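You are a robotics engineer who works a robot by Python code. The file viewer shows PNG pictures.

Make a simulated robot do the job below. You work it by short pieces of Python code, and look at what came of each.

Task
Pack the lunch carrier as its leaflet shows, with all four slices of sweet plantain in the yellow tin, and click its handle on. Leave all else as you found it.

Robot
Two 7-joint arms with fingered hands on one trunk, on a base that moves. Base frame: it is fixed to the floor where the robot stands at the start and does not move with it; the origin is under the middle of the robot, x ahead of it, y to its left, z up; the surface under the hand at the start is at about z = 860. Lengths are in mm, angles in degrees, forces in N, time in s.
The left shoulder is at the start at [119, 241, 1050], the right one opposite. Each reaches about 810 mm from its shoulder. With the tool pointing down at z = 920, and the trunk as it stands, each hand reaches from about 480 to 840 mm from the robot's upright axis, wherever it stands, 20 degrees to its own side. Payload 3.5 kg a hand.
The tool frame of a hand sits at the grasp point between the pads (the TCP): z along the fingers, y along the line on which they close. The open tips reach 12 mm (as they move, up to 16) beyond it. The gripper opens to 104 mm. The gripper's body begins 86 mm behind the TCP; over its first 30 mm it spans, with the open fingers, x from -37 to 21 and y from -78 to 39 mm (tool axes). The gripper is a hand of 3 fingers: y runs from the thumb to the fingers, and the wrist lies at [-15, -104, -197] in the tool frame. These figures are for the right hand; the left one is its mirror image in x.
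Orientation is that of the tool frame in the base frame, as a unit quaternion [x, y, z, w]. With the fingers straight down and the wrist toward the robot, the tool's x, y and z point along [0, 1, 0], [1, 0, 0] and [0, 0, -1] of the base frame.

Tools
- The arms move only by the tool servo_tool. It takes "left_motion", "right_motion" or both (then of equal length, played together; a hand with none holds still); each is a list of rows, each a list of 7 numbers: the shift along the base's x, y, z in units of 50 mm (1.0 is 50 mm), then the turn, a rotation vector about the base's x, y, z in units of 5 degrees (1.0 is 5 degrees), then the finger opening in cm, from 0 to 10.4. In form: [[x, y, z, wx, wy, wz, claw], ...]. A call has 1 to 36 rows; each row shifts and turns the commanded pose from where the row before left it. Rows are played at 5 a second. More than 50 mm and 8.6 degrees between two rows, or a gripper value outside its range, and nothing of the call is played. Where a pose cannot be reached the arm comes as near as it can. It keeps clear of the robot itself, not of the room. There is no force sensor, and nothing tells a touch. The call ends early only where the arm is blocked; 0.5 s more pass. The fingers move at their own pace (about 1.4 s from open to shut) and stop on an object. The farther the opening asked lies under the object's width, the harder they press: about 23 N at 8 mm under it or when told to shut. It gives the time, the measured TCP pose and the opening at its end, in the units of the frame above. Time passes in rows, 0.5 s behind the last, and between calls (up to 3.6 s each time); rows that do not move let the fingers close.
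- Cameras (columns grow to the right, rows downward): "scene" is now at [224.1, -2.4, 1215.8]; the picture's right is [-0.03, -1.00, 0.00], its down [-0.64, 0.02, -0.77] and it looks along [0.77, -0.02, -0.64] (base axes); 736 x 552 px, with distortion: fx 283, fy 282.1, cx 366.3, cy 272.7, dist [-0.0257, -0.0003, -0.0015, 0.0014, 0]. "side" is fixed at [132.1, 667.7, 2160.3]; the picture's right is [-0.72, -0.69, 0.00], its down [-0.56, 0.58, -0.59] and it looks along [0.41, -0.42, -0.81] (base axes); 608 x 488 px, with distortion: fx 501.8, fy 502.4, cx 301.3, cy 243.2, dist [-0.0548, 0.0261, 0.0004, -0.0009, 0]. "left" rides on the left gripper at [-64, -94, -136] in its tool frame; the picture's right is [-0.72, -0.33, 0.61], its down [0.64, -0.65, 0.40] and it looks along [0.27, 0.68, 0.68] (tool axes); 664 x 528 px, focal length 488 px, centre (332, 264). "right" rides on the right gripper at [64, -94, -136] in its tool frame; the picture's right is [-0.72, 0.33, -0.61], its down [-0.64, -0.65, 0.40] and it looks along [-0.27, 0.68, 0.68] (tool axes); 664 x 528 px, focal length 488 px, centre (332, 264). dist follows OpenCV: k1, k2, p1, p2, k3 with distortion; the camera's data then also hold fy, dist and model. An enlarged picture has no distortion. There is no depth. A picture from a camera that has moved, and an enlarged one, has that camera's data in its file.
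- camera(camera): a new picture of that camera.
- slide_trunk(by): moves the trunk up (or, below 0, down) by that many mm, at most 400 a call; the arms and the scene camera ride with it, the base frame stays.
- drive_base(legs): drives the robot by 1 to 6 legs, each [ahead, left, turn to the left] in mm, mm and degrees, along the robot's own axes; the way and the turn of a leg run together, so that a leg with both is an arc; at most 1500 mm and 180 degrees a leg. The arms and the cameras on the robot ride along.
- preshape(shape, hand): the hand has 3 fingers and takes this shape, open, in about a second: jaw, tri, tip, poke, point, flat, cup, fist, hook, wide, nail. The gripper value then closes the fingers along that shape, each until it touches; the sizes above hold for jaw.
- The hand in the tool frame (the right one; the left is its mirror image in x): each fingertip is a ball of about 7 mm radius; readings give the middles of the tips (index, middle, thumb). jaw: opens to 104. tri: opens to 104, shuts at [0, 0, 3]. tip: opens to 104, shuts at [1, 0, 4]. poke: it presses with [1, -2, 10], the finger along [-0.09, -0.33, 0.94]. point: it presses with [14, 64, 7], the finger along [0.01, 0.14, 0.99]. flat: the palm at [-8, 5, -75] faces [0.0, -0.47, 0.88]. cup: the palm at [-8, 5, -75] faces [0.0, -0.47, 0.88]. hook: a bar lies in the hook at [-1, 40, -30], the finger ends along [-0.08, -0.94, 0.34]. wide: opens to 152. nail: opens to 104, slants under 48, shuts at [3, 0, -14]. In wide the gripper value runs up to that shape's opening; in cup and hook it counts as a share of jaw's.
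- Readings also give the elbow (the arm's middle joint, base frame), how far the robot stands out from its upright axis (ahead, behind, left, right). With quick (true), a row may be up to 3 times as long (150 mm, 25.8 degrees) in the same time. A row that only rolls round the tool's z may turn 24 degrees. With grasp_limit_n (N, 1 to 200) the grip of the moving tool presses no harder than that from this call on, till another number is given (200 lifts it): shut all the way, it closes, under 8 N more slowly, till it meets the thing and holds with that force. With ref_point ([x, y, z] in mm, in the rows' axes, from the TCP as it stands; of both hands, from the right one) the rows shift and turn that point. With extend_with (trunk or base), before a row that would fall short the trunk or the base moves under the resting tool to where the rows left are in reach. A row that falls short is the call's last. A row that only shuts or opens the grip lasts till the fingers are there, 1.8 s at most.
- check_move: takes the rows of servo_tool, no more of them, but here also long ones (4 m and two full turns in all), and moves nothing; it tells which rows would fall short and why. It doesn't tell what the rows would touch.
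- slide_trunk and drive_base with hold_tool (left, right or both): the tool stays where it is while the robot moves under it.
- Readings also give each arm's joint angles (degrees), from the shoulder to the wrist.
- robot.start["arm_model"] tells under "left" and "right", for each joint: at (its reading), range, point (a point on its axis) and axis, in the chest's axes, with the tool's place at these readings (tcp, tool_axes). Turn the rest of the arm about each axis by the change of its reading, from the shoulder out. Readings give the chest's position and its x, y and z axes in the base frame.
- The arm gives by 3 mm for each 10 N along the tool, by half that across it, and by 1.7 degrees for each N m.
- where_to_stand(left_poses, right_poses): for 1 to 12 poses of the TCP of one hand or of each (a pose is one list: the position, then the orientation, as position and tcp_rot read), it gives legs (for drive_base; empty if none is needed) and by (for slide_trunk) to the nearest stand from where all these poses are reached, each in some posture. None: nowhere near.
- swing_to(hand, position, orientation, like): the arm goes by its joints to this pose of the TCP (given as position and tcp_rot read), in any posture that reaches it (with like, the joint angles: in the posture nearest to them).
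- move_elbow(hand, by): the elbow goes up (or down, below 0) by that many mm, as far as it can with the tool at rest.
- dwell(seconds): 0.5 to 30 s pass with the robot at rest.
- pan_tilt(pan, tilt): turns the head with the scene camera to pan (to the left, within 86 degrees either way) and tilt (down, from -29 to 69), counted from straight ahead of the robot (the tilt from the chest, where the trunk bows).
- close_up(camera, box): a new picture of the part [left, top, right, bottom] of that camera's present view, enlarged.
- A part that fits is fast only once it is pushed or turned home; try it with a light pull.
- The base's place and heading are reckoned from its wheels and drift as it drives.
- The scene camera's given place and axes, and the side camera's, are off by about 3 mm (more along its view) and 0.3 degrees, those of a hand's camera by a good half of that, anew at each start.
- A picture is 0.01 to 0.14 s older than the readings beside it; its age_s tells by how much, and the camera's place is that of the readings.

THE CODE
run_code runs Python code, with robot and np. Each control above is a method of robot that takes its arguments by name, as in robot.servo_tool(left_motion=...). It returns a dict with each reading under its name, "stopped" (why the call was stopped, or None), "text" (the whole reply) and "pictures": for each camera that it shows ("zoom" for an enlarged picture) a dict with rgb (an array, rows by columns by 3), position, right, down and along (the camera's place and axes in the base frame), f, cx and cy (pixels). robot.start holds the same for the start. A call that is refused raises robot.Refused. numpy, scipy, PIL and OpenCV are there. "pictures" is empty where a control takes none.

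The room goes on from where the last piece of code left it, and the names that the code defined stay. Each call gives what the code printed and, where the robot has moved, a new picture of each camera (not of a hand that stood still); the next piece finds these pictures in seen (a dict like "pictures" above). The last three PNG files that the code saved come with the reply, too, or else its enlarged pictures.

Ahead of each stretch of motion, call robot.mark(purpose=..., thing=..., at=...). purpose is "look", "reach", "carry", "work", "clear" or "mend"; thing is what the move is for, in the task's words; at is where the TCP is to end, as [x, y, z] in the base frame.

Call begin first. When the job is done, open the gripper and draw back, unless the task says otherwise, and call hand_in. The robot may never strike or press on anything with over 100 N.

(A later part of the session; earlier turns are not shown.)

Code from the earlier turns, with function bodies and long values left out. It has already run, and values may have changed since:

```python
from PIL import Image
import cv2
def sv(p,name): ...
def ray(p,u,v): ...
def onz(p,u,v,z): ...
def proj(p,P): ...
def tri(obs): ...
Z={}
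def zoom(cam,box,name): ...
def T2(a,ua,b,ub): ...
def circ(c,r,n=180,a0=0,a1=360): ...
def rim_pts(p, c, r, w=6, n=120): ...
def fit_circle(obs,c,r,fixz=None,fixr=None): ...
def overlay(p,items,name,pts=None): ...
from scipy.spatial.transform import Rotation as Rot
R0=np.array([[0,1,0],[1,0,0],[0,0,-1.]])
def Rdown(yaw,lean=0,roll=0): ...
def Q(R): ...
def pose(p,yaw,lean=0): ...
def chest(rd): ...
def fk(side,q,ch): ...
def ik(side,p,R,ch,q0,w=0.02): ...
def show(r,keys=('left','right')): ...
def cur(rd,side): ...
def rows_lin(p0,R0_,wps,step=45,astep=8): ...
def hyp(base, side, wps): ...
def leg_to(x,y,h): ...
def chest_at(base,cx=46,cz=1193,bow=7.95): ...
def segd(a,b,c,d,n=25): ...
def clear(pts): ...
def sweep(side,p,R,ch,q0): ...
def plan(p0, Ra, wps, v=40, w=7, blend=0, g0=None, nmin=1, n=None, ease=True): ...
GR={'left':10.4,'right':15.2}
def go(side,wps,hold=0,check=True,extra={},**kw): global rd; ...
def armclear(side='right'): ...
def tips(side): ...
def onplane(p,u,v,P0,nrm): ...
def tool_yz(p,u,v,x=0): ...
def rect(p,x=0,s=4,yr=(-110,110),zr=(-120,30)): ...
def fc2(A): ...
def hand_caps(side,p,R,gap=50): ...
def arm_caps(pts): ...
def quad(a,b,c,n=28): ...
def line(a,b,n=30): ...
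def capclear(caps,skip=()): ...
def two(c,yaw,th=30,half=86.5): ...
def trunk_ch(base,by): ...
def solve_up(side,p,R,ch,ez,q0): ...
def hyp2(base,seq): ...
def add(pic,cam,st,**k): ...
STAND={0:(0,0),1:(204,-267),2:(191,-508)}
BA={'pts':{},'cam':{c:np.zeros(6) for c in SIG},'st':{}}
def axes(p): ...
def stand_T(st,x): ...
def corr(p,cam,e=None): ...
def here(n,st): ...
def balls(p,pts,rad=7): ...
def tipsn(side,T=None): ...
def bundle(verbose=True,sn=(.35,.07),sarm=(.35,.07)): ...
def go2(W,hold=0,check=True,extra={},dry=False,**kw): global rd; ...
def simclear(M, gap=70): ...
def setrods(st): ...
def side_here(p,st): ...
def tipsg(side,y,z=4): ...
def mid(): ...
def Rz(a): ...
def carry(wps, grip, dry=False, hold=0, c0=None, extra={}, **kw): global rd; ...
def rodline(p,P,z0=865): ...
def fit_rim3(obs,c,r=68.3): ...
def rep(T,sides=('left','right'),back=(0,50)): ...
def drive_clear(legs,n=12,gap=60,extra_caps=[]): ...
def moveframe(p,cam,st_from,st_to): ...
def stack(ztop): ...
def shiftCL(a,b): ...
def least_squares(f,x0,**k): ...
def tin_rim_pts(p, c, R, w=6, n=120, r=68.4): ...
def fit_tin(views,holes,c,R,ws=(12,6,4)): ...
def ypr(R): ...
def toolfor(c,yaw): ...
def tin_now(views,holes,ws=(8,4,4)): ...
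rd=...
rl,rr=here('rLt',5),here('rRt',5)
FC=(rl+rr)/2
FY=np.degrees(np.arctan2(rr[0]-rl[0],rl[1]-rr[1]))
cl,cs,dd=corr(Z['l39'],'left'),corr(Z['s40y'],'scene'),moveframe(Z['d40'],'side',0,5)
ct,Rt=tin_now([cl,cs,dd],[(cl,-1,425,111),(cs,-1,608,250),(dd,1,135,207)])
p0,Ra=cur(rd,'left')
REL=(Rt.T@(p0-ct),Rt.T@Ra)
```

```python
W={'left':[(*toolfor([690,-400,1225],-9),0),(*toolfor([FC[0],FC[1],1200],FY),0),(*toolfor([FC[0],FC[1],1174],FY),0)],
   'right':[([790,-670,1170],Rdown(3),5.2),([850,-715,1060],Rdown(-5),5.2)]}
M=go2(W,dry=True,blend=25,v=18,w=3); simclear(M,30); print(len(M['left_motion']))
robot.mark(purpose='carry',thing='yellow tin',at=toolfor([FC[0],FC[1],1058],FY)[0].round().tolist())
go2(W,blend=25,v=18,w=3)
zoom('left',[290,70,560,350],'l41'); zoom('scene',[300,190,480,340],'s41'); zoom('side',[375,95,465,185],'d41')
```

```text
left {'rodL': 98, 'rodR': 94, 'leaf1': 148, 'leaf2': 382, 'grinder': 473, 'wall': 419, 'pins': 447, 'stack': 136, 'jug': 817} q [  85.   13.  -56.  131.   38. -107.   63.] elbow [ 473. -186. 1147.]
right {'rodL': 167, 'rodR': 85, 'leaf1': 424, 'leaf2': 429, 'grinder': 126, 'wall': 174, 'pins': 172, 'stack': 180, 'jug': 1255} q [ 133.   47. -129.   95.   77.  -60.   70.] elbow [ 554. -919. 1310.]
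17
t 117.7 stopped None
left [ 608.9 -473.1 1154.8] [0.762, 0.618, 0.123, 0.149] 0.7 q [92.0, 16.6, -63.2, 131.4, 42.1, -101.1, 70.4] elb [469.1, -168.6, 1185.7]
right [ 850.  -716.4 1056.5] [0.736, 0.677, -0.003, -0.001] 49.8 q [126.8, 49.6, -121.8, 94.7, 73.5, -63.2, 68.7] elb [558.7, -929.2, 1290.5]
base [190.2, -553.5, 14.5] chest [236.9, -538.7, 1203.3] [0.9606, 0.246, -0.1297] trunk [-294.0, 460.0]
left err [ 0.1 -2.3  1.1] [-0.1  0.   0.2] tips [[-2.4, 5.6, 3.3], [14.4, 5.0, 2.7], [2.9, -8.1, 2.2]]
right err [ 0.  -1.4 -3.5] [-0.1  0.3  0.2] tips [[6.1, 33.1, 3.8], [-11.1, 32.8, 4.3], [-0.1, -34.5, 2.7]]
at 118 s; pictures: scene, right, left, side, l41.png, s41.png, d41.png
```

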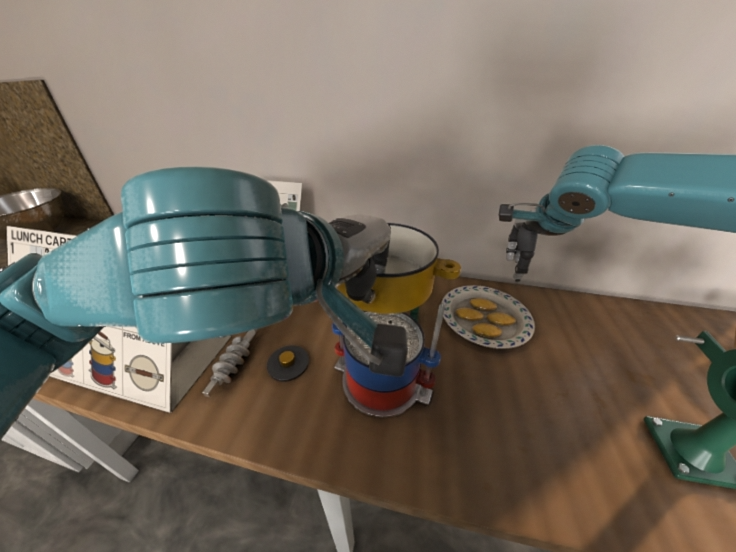

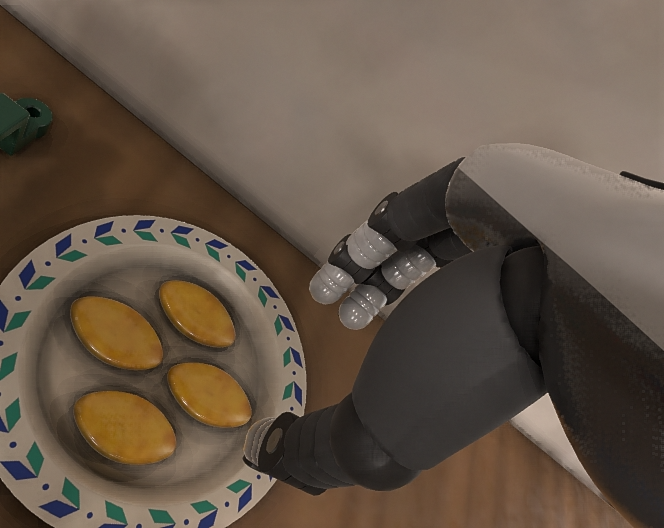

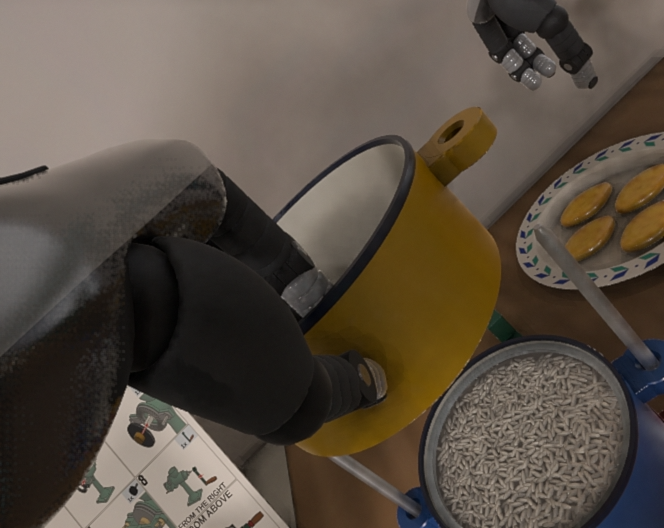

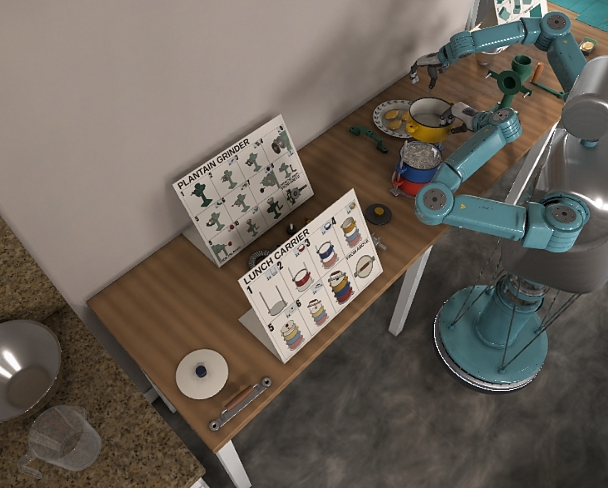

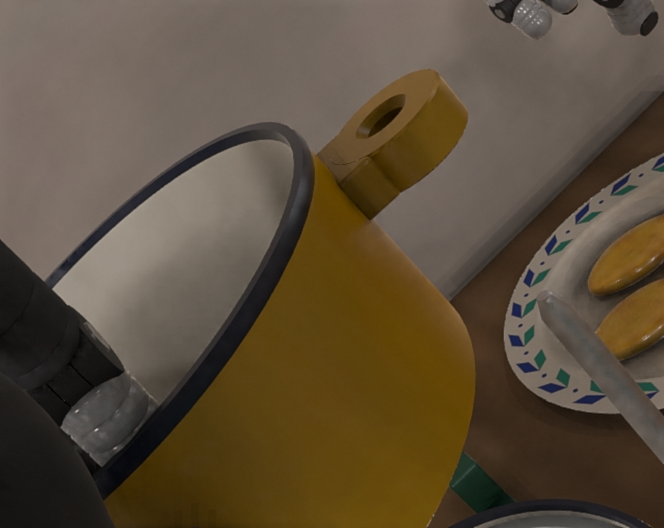

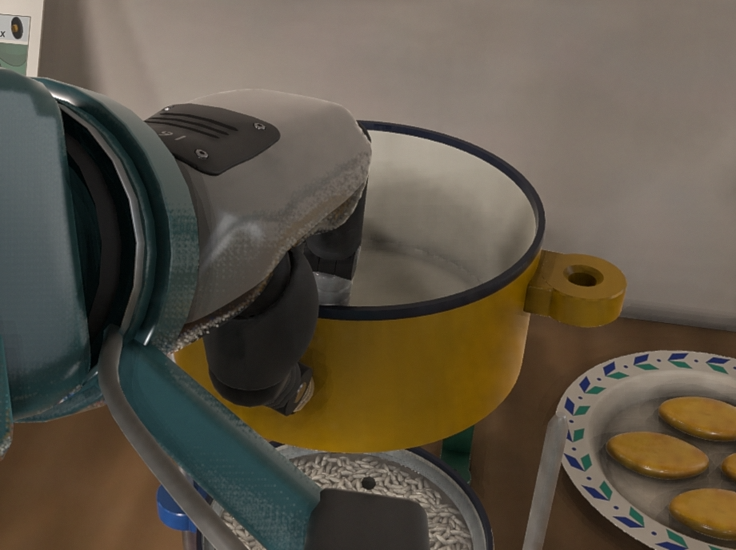

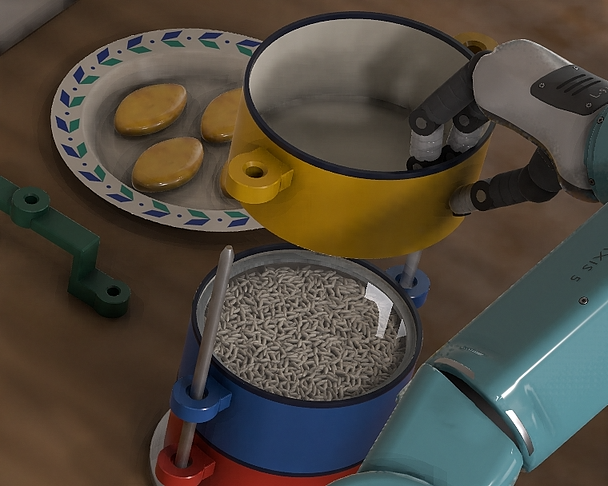

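```python
def pin(p,P,u,v):
    o,d=ray(p,u,v); e=(P-o)-d*((P-o)@d); q=dict(p); q['position']=np.array(p['position'])+e; print('shift',e); return q
cl,cs,dd=pin(corr(Z['l41'],'left'),rr,546,299),pin(corr(Z['s41'],'scene'),rr,559,416),pin(moveframe(Z['d41'],'side',0,5),rl,228,247)
ct,Rt=tin_now([cl,cs,dd],[(cl,-1,381,116),(cs,-1,583,275),(dd,1,254,170),(dd,-1,475,46)])
p0,Ra=cur(rd,'left'); REL=(Rt.T@(p0-ct),Rt.T@Ra); print(REL[0],ypr(REL[1]@R0.T))
print('holes-rods',ct+Rt@[0,86,-23.5]-rl,ct+Rt@[0,-86,-23.5]-rr)
```

```text
shift [ 0.3 -1.   0.8]
shift [ 0.4 -0.4  0.6]
shift [-2.6 -0.4 -1. ]
expected [ 680.7 -483.8 1175.1] [-13.   -0.   -0.1]
n [39, 50, 88] med 0.17 holes [ 0.1  1.4 -1.6  0.8  0.2  0.8 -0.3  0.5]
found [ 675.4 -477.4 1176.9] [-11.2   0.3  -0.9]
[-65.9  -8.4 -22.6] [ -1.1 -22.6   1.2]
holes-rods [-8.1  4.5 51.5] [-2.5  3.3 54.4]
at 118 s; pictures: none, as the robot has not moved
```

```python
tp=tips('left'); pm=(tp[2]+(tp[0]+tp[1])/2)/2; print('pinch',pm,'radius there',np.hypot(*(Rt.T@(pm-ct))[:2]),[np.hypot(*(Rt.T@(t-ct))[:2]).round(1) for t in tp])
print('R hole',tri([(cl,381,116),(cs,583,275)]),tri([(cl,381,116),(cs,583,275),(dd,475,46)]),tri([(cs,583,275),(dd,475,46)]))
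for nm,v,h in (('l+s',[cl,cs],[(cl,-1,381,116),(cs,-1,583,275)]),('s+d',[cs,dd],[(cs,-1,583,275),(dd,1,254,170)]),('l+d',[cl,dd],[(cl,-1,381,116),(dd,1,254,170)])):
    c_,R_=fit_tin(v,h,ct,Rt,(4,)); print(nm,c_,ypr(R_),np.hypot(*(R_.T@(pm-c_))[:2]))
def tin_model(c,R): return [circ([0,0,0],68.4,70)@R.T+c]+[circ([0,86*s,-11.5],r_,n_)@R.T+c for s in(1,-1) for r_,n_ in((14.7,30),(6.8,14))]
overlay(cl,tin_model(ct,Rt),'a.png'); overlay(cs,tin_model(ct,Rt),'b.png'); overlay(dd,tin_model(ct,Rt),'c.png')
```

```text
pinch [ 609.5 -468.7 1151.9] radius there 66.28564211227348 [np.float64(60.5), np.float64(60.4), np.float64(72.7)]
R hole (array([ 659.6, -563.3, 1167.4]), [0.2, 0.2]) (array([ 658.9, -563. , 1167.5]), [0.4, 0.4, 0.6]) (array([ 659.1, -563.2, 1167.1]), [0.5, 0.5])
n [33, 51] med 0.23 holes [ 0.  -0.  -0.5 -0.1]
l+s [ 672.2 -477.7 1178.5] [-9.1  0.4 -0.7] 63.090824756688555
n [51, 91] med 0.2 holes [-2.9  1.4  0.1  0.5]
s+d [ 675.2 -476.4 1177.1] [-11.    0.2  -0.1] 66.07998697130665
n [33, 91] med 0.12 holes [ 0.   3.  -0.1  0.4]
l+d [ 675.1 -476.4 1177.2] [-11.3   0.4  -0.2] 65.8416442725655
at 118 s; pictures: a.png, b.png, c.png
```

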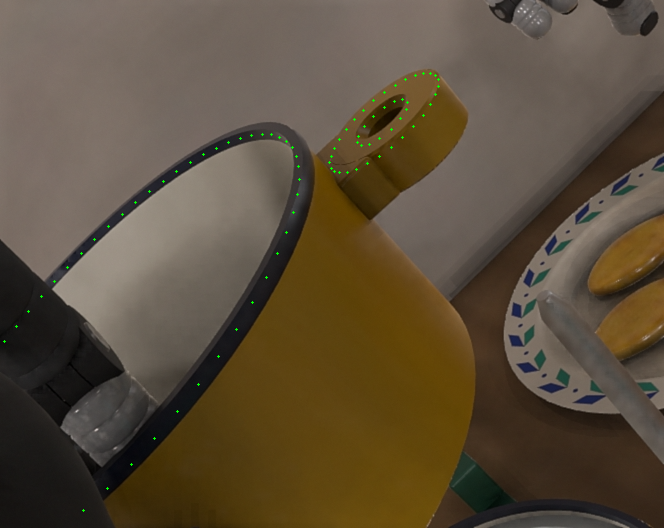

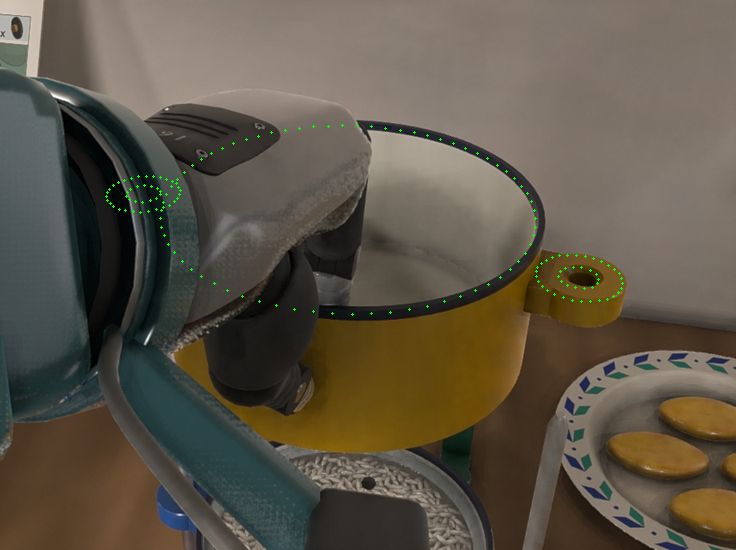

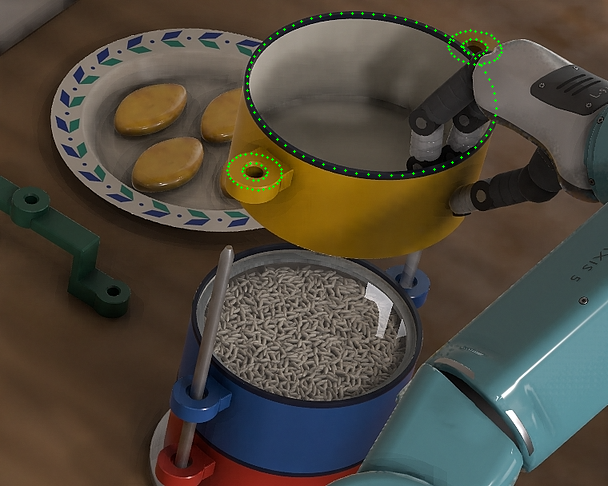

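```python
def left_hole(p,u,v,hr):
    o,d=ray(p,u,v); b=(o-hr)@d; c=(o-hr)@(o-hr)-172.05**2; return o+d*(-b-np.sqrt(b*b-c))
hr=tri([(cl,381,116),(cs,583,275),(dd,475,46)])[0]; hl=left_hole(dd,254,170,hr); print(hl,hr,hl-rl,hr-rr)
def move_holes(hl,hr,ztop,pitch=0,frac=1):
    # tool pose that brings the two holes over the rods with their tops at ztop
    a=hl-hr; b=np.r_[(rl-rr)[:2],0]; rv=np.cross(a/np.linalg.norm(a),b/np.linalg.norm(b)); rv=rv*[frac,frac,1]
    dR=Rot.from_rotvec(rv+b/np.linalg.norm(b)*np.radians(-pitch)).as_matrix(); p0,Ra=cur(rd,'left'); m=(hl+hr)/2
    print('turn',np.degrees(rv),'shift',np.r_[FC[:2],ztop]-m)
    return np.r_[FC[:2],ztop]+dR@(p0-m),dR@Ra
pt,Rt_=move_holes(hl,hr,1123,frac=0.6)
go('left',[(pt+[0,0,25],Rt_,0),(pt,Rt_,0)],v=9,w=1.5,blend=6)
zoom('left',[380,70,580,270],'l42'); zoom('scene',[400,250,480,330],'s42'); zoom('side',[375,105,465,185],'d42')
```

```text
[ 692.9 -394.4 1163.8] [ 658.9 -563.  1167.5] [-7.1  3.6 63.3] [-2.   2.5 67. ]
turn [ 0.7 -0.2 -1.7] shift [  4.6  -3.  -42.6]
t 120.0 stopped None
left [ 613.5 -471.7 1110.5] [0.773, 0.604, 0.127, 0.149] 0.7 q [86.5, 19.1, -68.5, 133.2, 34.8, -96.2, 69.2] elb [459.3, -155.8, 1156.0]
base [190.2, -553.5, 14.5] chest [236.8, -538.7, 1203.4] [0.9606, 0.246, -0.1296] trunk [-294.0, 460.0]
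rows 7 target [ 613.7 -474.  1112.1] tips [[-2.4, 5.6, 3.3], [14.4, 5.0, 2.7], [2.9, -8.1, 2.2]]
at 120 s; pictures: scene, left, side, l42.png, s42.png, d42.png
```

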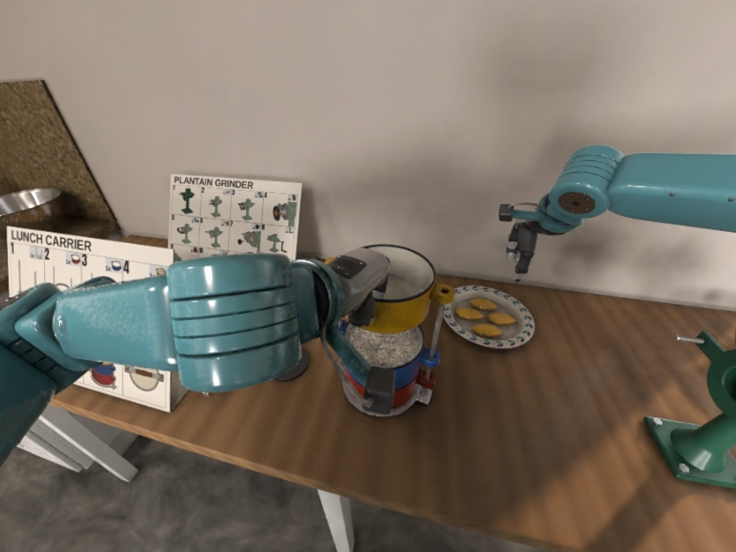

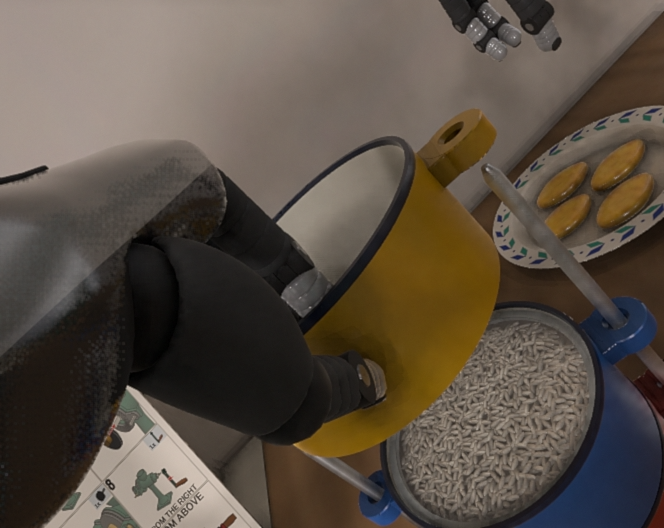

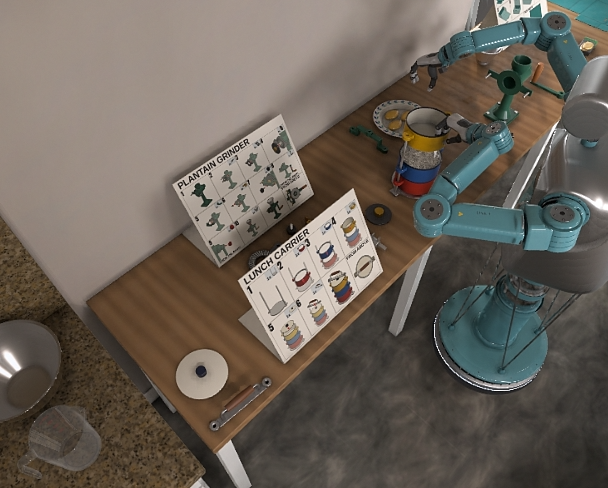

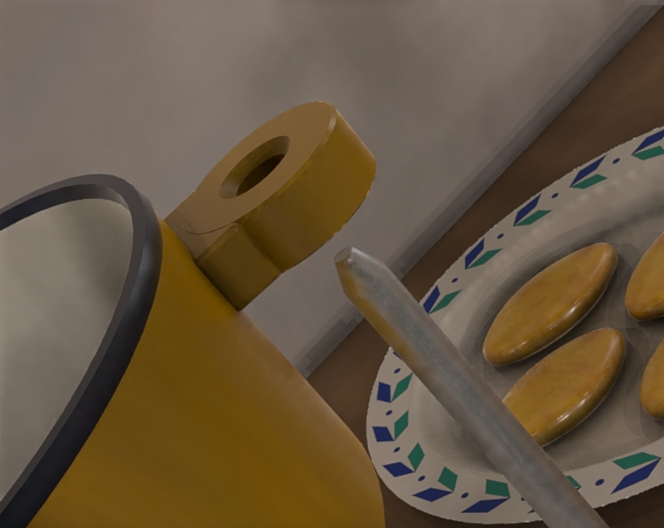

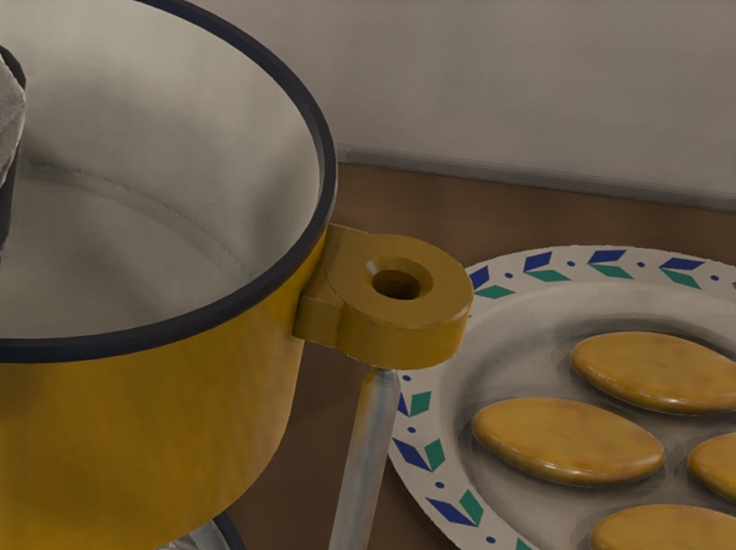

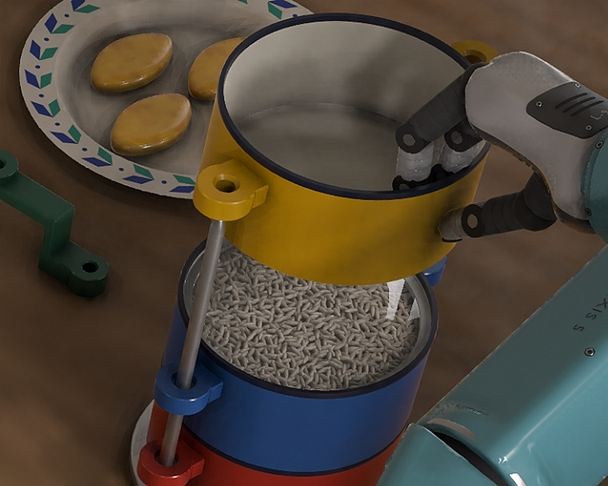

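```python
def lateral(p,uv_rod,uv_hole,P):
    # offset of the hole from the rod's upright plane as this camera sees it
    o,d1=ray(p,*uv_rod); _,d2=ray(p,*uv_hole); az=lambda d:np.arctan2(d[1],d[0]); D=np.hypot(*(P-o)[:2])
    return round((az(d2)-az(d1))*D,2),round(np.degrees(az(d1)))
cl=pin(corr(Z['l42'],'left'),rr,343,255); cs=corr(Z['s42'],'scene'); dd=moveframe(Z['d42'],'side',0,5)
print('left cam R',lateral(cl,(343,255),(255,167),rr),lateral(cl,(550,490),(255,167),rr))
print('scene R',lateral(cs,(378,400),(398,277),rr),lateral(cs,(349,545),(398,277),rr))
print('side L',lateral(dd,(215,235),(225,184),rl),lateral(dd,(184,380),(225,184),rl))
cs['position']=cs['position']+[0.4,-0.4,0.6]; dd['position']=dd['position']+[-2.6,-0.4,-1.0]
hr,e=tri([(cl,255,167),(cs,398,277),(dd,475,54)]); hl=left_hole(dd,225,184,hr); print(hr,e,hl,hl-rl,hr-rr, tri([(cl,255,167),(cs,398,277)]))
ct,Rt=tin_now([cl,cs,dd],[(cl,-1,255,167),(cs,-1,398,277),(dd,1,225,184)])
```

```text
shift [-0.5 -0.2 -0.8]
left cam R (np.float64(1.35), -18) (np.float64(1.84), -18)
scene R (np.float64(1.06), -9) (np.float64(1.31), -9)
side L (np.float64(0.67), -63) (np.float64(1.36), -63)
[ 661.4 -564.7 1123.4] [1.0, 0.6, 0.6] [ 700.2 -397.  1123.1] [ 0.1  0.9 22.6] [ 0.4  0.8 22.9] (array([ 665.6, -565.5, 1120.8]), [0.1, 0.1])
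expected [ 679.6 -478.5 1133.1] [-13.2   0.   -0.2]
n [8, 34, 98] med 0.2 holes [ 0.5  0.2 -0.4  1.3  0.4  1.1]
found [ 681.1 -480.9 1133.3] [-12.2   0.2   0.3]
at 120 s; pictures: none, as the robot has not moved
```

```python
robot.mark(purpose='work',thing='yellow tin',at=[613,-472,1036])
p0,Ra=cur(rd,'left'); m=np.r_[FC[:2],p0[2]]; pt=m+Rz(-0.4)@(p0-m)+[-0.8,-1.0,0]
go('left',[(pt+[0,0,-7],Rz(-0.4)@Ra,0),(pt+[0,0,-25],Rz(-0.4)@Ra,0)],v=7,w=1)
zoom('left',[380,70,580,270],'l43'); zoom('scene',[400,260,480,340],'s43'); zoom('side',[375,110,465,190],'d43')
```

```text
t 121.6 stopped None
left [ 612.8 -472.2 1086.1] [0.773, 0.604, 0.127, 0.149] 1.2 q [83.3, 20.1, -71.6, 134.2, 30.2, -94.7, 69.8] elb [452.6, -154.2, 1137.3]
base [190.2, -553.5, 14.5] chest [236.8, -538.7, 1203.4] [0.9606, 0.246, -0.1296] trunk [-294.0, 460.0]
rows 6 target [ 612.8 -472.2 1085.5] tips [[-2.4, 5.6, 3.3], [14.4, 5.0, 2.7], [2.9, -8.1, 2.2]]
at 122 s; pictures: scene, left, side, l43.png, s43.png, d43.png
```

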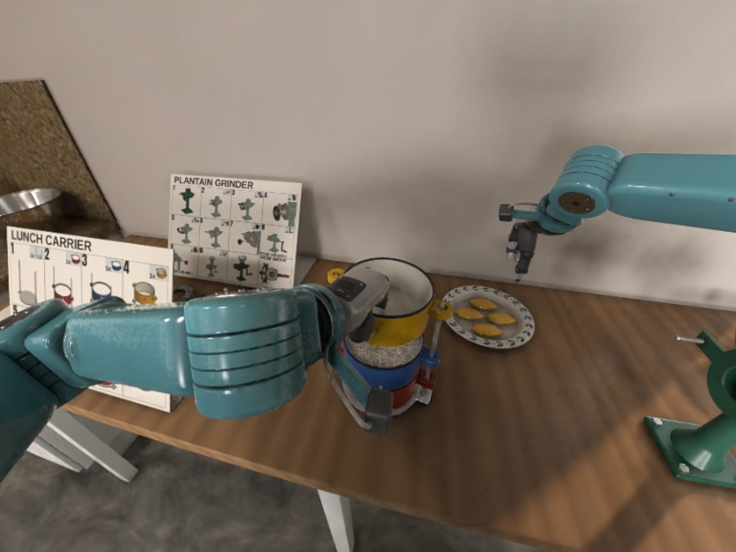

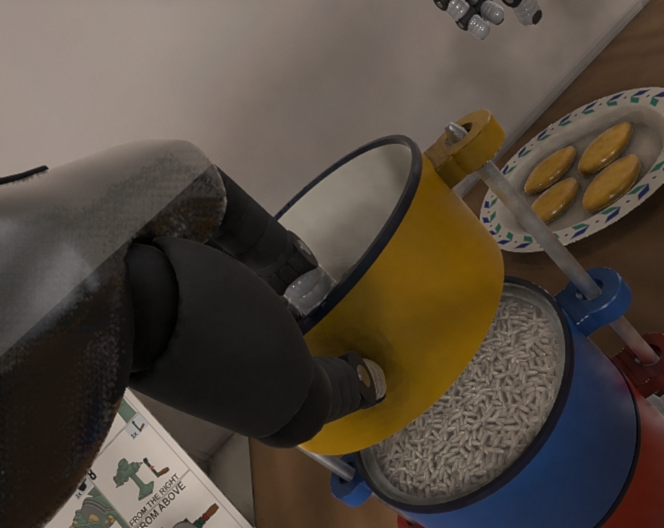

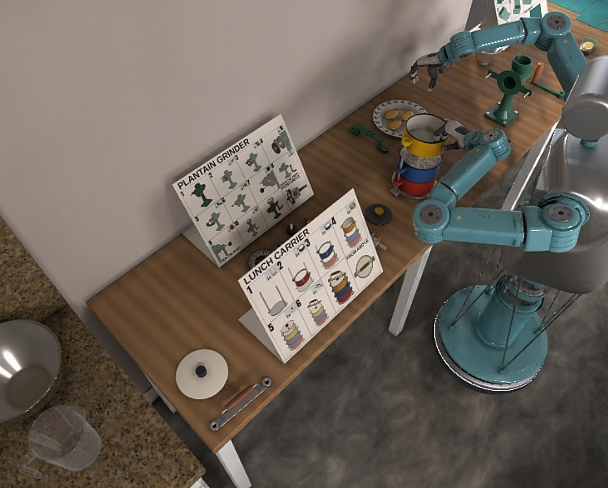

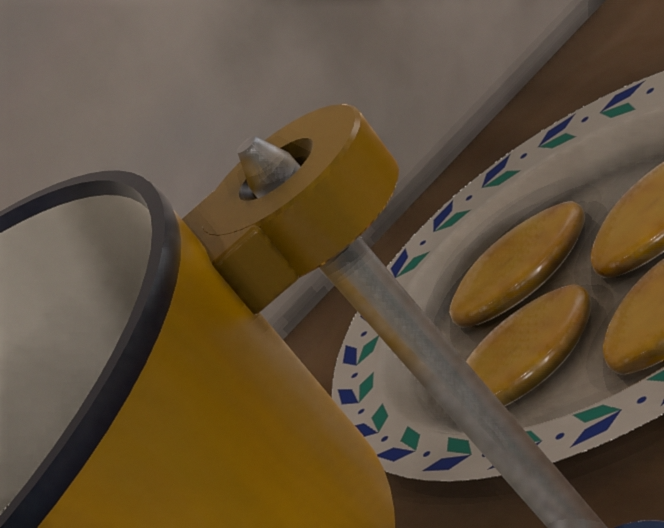

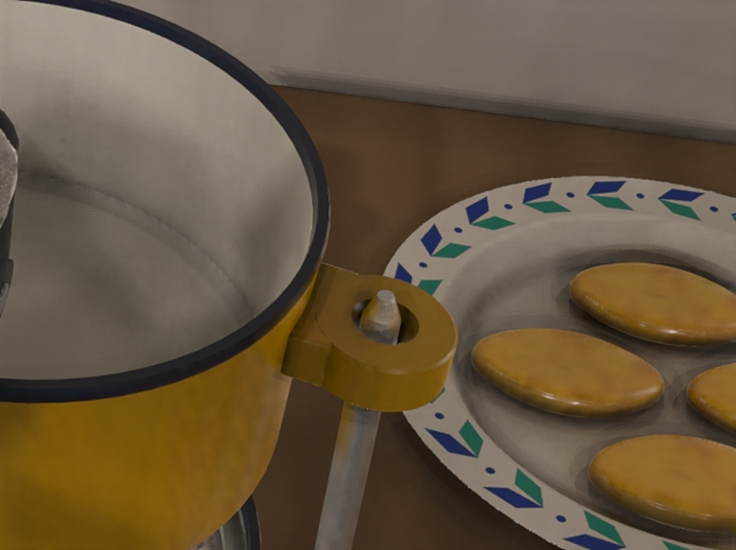

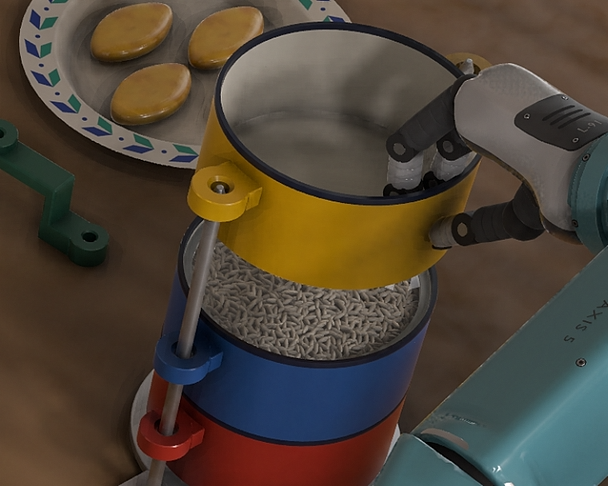

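```python
p0,Ra=cur(rd,'left')
go('left',[(p0+[0,0,-51.5],None,0)],v=9)
zoom('left',[280,60,664,480],'l44'); zoom('scene',[320,260,470,410],'s44'); zoom('side',[375,115,465,205],'d44')
```

```text
t 123.6 stopped None
left [ 613.1 -471.6 1031.6] [0.775, 0.601, 0.125, 0.149] 0.8 q [78.1, 22.3, -78.1, 134.3, 21.6, -90.0, 71.0] elb [441.3, -147.4, 1108.1]
base [190.2, -553.5, 14.5] chest [237.5, -539.6, 1201.3] [0.9603, 0.2459, -0.1317] trunk [-294.0, 460.0]
rows 8 target [ 612.8 -472.2 1034.6] tips [[-2.7, 5.1, 3.2], [14.7, 5.3, 2.1], [2.9, -8.1, 2.2]]
at 124 s; pictures: scene, left, side, l44.png, s44.png, d44.png
```

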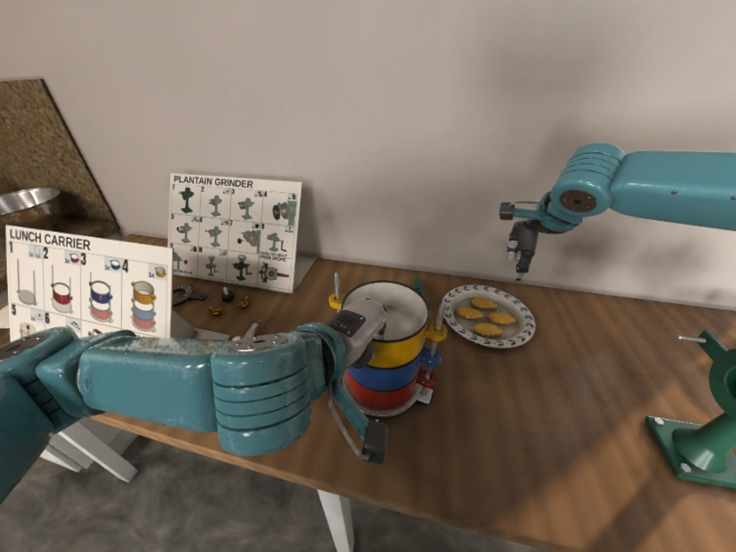

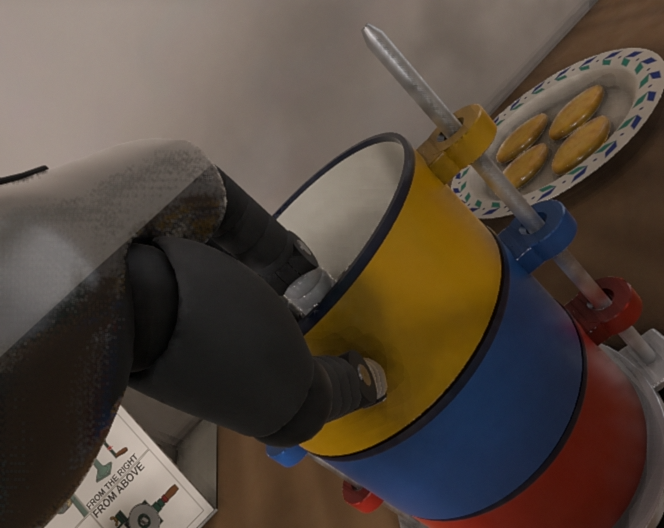

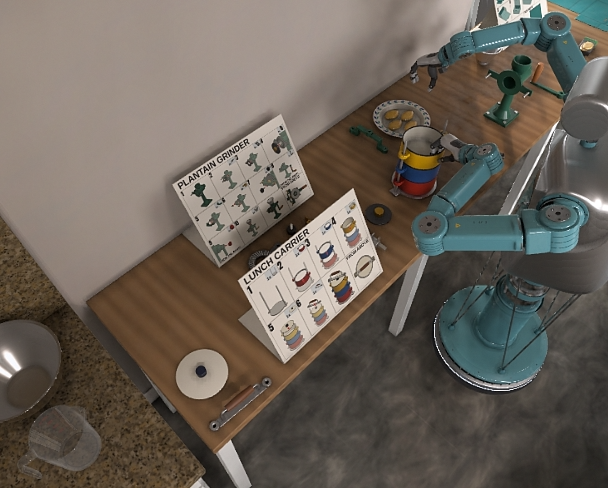

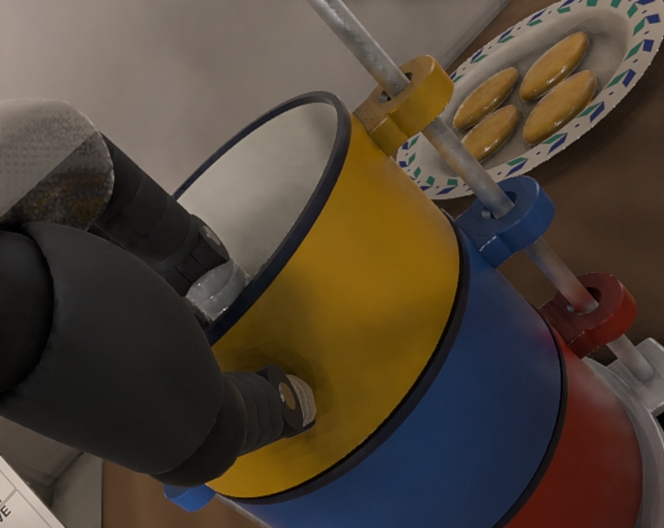

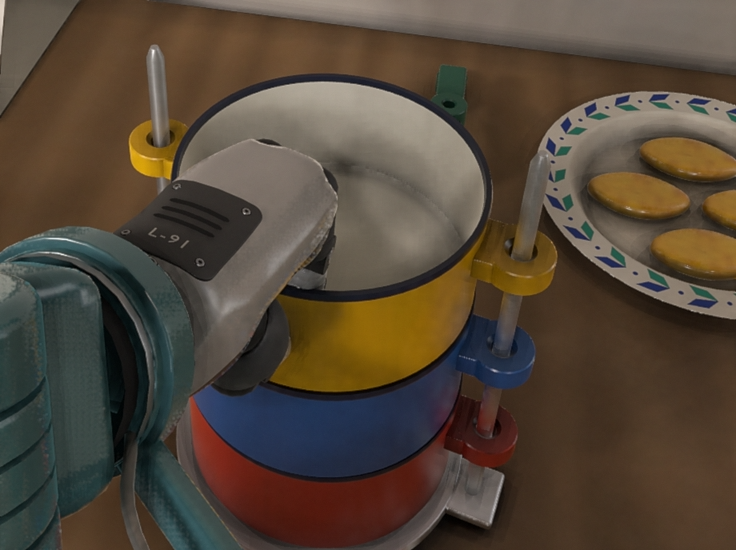

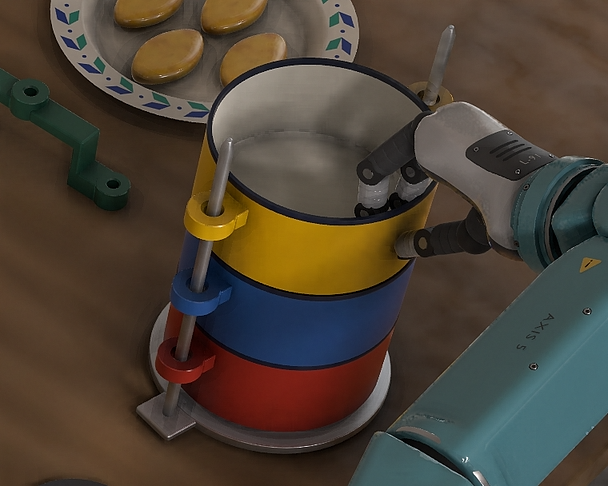

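```python
robot.mark(purpose='clear',thing='yellow tin',at=[610,-270,1195])
rd=robot.servo_tool(left_motion=[[0,0,0,0,0,0,3.6]]); GR['left']=3.6
p0,Ra=cur(rd,'left')
wp=[(p0+[0,0,60],Ra,3.8),([605,-420,1165],Rdown(-5,14),4.5),([612,-265,1195],Rdown(8,4),5.0)]
simclear(go2({'left':wp},dry=True,blend=25,v=35),40)
go('left',wp,blend=25,v=35)
zoom('scene',[320,255,470,415],'s45'); zoom('right',[30,250,290,490],'r45'); zoom('scene',[435,278,545,358],'s45p')
```

```text
left {'rodL': 69, 'rodR': 62, 'leaf1': 142, 'leaf2': 382, 'grinder': 450, 'wall': 424, 'pins': 414, 'stack': 32, 'jug': 820} q [  95.   39.  -47.  117.   67. -110.   56.] elbow [ 395.  -72. 1208.]
t 127.9 stopped None
left [ 610.3 -266.3 1195. ] [0.654, 0.755, 0.026, 0.021] 49.1 q [107.2, 43.9, -60.9, 117.0, 74.4, -101.4, 60.8] elb [372.2, -59.0, 1245.6]
base [190.2, -553.5, 14.5] chest [238.8, -538.2, 1195.7] [0.9598, 0.2458, -0.1356] trunk [-294.0, 460.0]
rows 11 target [ 612 -265 1195] tips [[-6.6, 30.8, 3.6], [11.8, 32.3, 3.8], [0.8, -32.4, 3.2]]
at 128 s; pictures: scene, left, side, s45.png, r45.png, s45p.png
```

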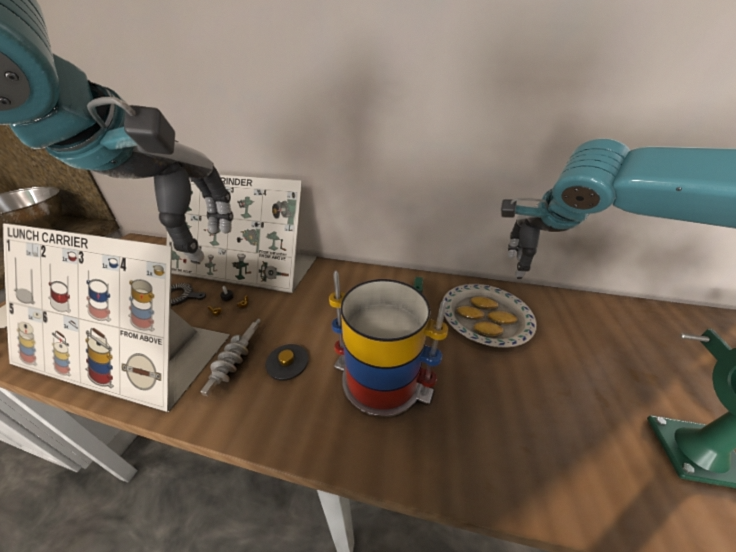

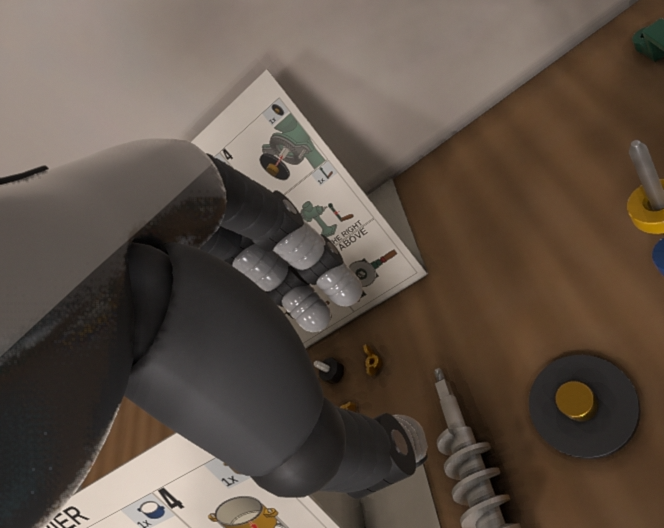

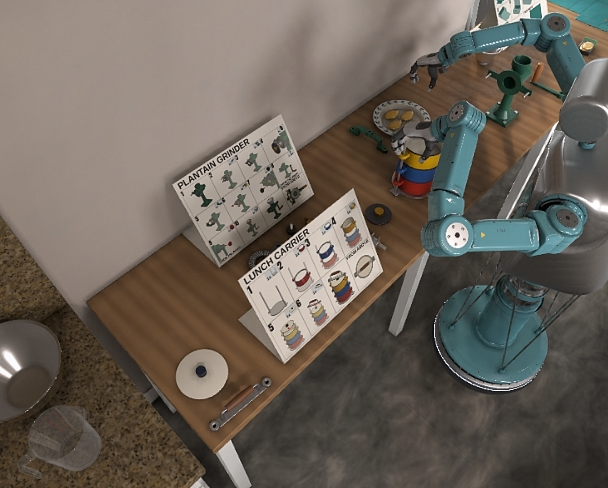

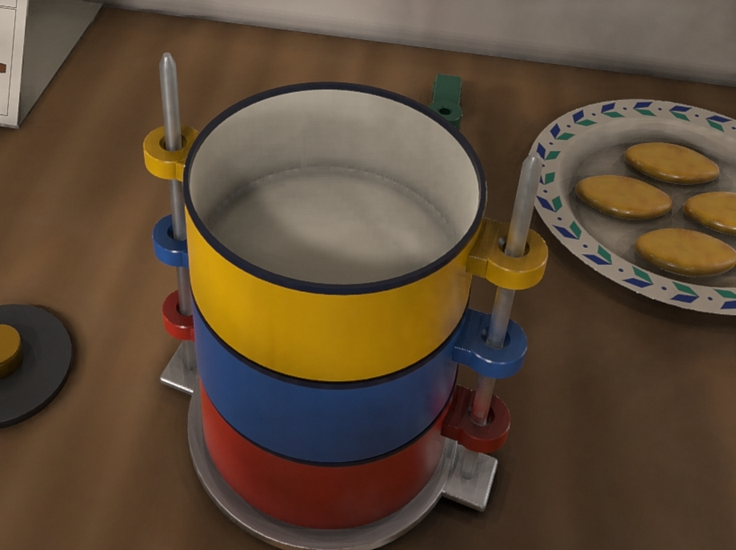

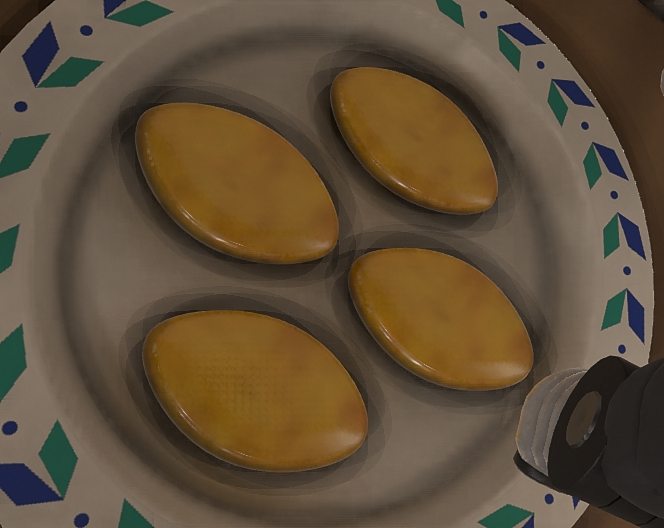

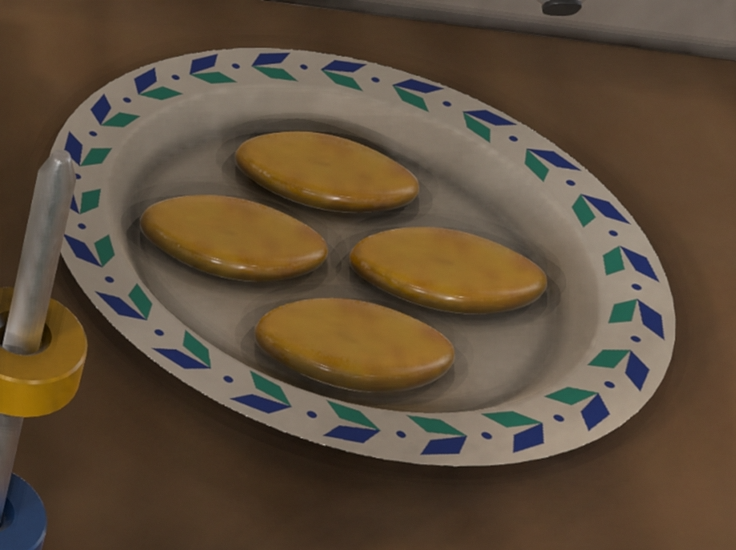

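```python
def zon(p,u,v,P):
    o,d=ray(p,u,v); t=((P-o)[:2]@d[:2])/(d[:2]@d[:2]); return round((o+t*d)[2],1)
cs=corr(Z['s45'],'scene')
print('R',[zon(cs,*uv,rr) for uv in((533,158),(516,248),(494,340),(479,415))],'L',[zon(cs,*uv,rl) for uv in((167,55),(171,143),(176,235),(182,307))])
xx=np.r_[FC[:2],1058,68.4]
for w in (6,4): pts=rim_pts(cs,xx[:3],xx[3],w=w); xx,e=fit_circle([(cs,pts)],xx[:3],xx[3],fixr=68.4)
print('yellow rim',xx,e,len(pts))
def slices(p,minarea=800):
    hsv=cv2.cvtColor(p['rgb'],cv2.COLOR_RGB2HSV); m=((hsv[...,0]>10)&(hsv[...,0]<28)&(hsv[...,1]>150)&(hsv[...,2]>70)).astype(np.uint8)
    m=cv2.morphologyEx(m,cv2.MORPH_OPEN,np.ones((5,5))); m=cv2.morphologyEx(m,cv2.MORPH_CLOSE,np.ones((3,3)))
    cs_,_=cv2.findContours(m,cv2.RETR_EXTERNAL,cv2.CHAIN_APPROX_NONE); out=[]
    for c in cs_:
        if cv2.contourArea(c)>minarea:
            h=cv2.convexHull(c); mm=np.zeros_like(m); cv2.fillConvexPoly(mm,h,1); out.append(cv2.findContours(mm,cv2.RETR_EXTERNAL,cv2.CHAIN_APPROX_NONE)[0][0][:,0])
    return out
def ell(p,c,z):
    P=np.array([onz(p,u,v,z)[:2] for u,v in c[::3]],np.float32); (x,y),(a,b),an=cv2.fitEllipse(P)
    if a>b: a,b,an=b,a,an+90
    return np.array([x,y,b,a,(an+90)%180-90])
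views={'r45':corr(Z['r45'],'right'),'s45p':corr(Z['s45p'],'scene'),'r31':moveframe(Z['r31'],'right',3,5),'d':moveframe(Z['d_plate'],'side',0,5)}
cent={}
for k,p in views.items():
    for c in slices(p):
        e=ell(p,c,870)
        if 40<e[2]<85 and 830<e[0]<990 and -780<e[1]<-620:
            print(k,e); cent.setdefault(int(np.argmin([np.hypot(e[0]-a,e[1]-b) for a,b in((860,-700),(908,-662),(906,-742),(955,-702))])),[]).append((p,*proj(p,[e[0],e[1],870])[0]))
for i in sorted(cent): print(i,tri(cent[i]))
print('plate rim',fit_circle([(views['s45p'],[(250,48),(60,190),(450,466),(675,320),(560,160),(200,395),(120,80),(630,420)]),(views['r31'],[(250,27),(62,195),(400,502),(595,325),(500,125),(160,400),(120,72),(550,450)])],(905,-700,880),95))
```

```text
R [np.float64(1098.3), np.float64(1045.5), np.float64(981.5), np.float64(921.0)] L [np.float64(1100.9), np.float64(1046.9), np.float64(981.7), np.float64(922.9)]
yellow rim [ 679.4 -481.5 1058.5   68.4] 0.09290130577517886 116
r45 [ 855.6 -707.7   64.3   38.2    2.5]
r45 [ 900.5 -747.1   65.4   38.1    1.5]
r45 [ 903.5 -671.5   64.3   38.7   -4.4]
r45 [ 948.6 -710.9   64.9   38.7   -6.7]
s45p [ 853.2 -708.8   65.2   40.4    3.6]
s45p [ 897.7 -748.3   66.4   40.5    1.7]
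s45p [ 901.1 -672.7   64.2   41.6   -2.5]
s45p [ 946.5 -712.1   64.9   41.7   -6.2]
r31 [ 854.  -710.4   64.8   39.3    2.6]
r31 [ 898.2 -750.    65.3   40.6    1.4]
r31 [ 946.5 -714.1   65.2   41.    -6.4]
r31 [ 901.5 -674.5   64.8   41.2   -5.2]
d [ 855.  -706.7   64.6   38.2    6.8]
d [ 903.3 -670.8   63.6   38.7    1.4]
d [ 900.1 -746.9   66.1   36.8    5.8]
d [ 948.1 -710.1   64.9   38.4   -0.1]
0 (array([ 856.5, -709.7,  866.8]), [1.4, 0.4, 0.8, 0.3])
1 (array([ 904.6, -673.3,  867. ]), [1.5, 0.4, 1.1, 0.5])
2 (array([ 901.7, -749.7,  866.5]), [1.5, 0.3, 0.8, 0.7])
3 (array([ 950.1, -713.1,  866.8]), [1.6, 0.3, 1.2, 0.4])
plate rim (array([ 905.7, -713.1,  874.6,  110.7]), np.float64(0.45677446240485153))
at 128 s; pictures: none, as the robot has not moved
```

```python
zoom('side',[400,45,470,105],'d46'); zoom('right',[220,160,460,510],'r46')
def oncyl(p,u,v,c,r):
    o,d=ray(p,u,v); a=d[:2]@d[:2]; b=(o-c)[:2]@d[:2]; k=(o-c)[:2]@(o-c)[:2]-r*r; return o+d*(-b+np.sqrt(b*b-a*k))/a
print('floor edge',oncyl(cs,315,168,FC,66.8),oncyl(cs,315,175,FC,63))
```

```text
floor edge [ 745.  -464.5 1001.2] [ 741.3 -465.1  999.5]
at 128 s; pictures: d46.png, r46.png
```

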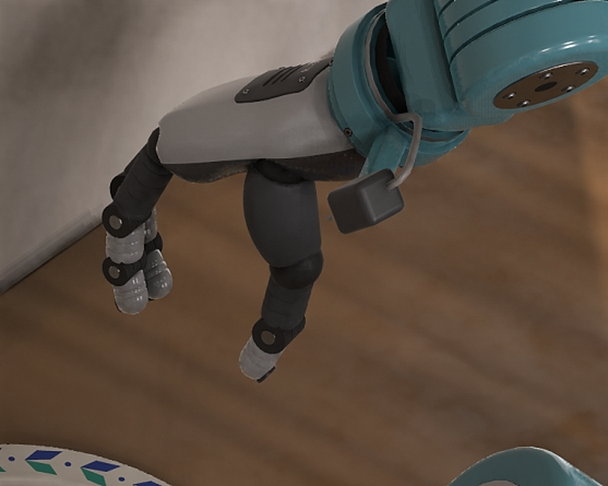

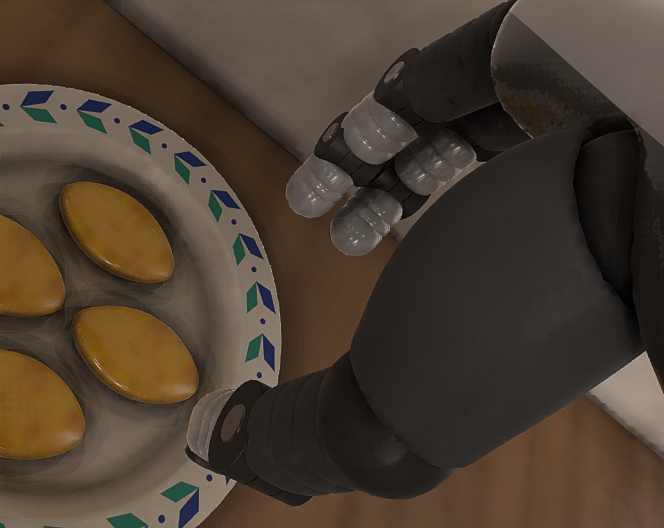

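```python
r=robot.camera(camera='right')
for k in r:
    if k not in('pictures','text'): rd[k]=r[k]
p0,Ra=cur(rd,'right'); dd=moveframe(Z['d46'],'side',0,5); cr=corr(Z['r46'],'right')
for nm,a,b in (('PIP',(114,221),(394,73)),('DIP',(114,272),(329,131)),('tip',(131,299),(310,195)),('thIP',(268,337),(233,422)),('thMCP',(296,268),(385,430)),('thtip',(254,364),None)):
    if b: X,e=tri([(dd,*a),(cr,*b)]); print(nm,Ra.T@(X-p0),e)
    else: print(nm,tool_yz(dd,*a,0))
Image.fromarray(rect(dd,x=10,s=4,yr=(-100,90),zr=(-120,30))).save('a.png')
```

```text
PIP [ 17.5  43.2 -38.3] [0.8, 0.8]
DIP [ 16.6  38.6 -14.5] [0.3, 0.3]
tip [ 6.8 33.1  1.8] [0.5, 0.5]
thIP [ 10.7 -41.1 -20.9] [0.4, 0.4]
thMCP [  2.2 -42.2 -52.1] [0.2, 0.2]
thtip [  0.  -31.7   4.1]
at 128 s; pictures: a.png
```

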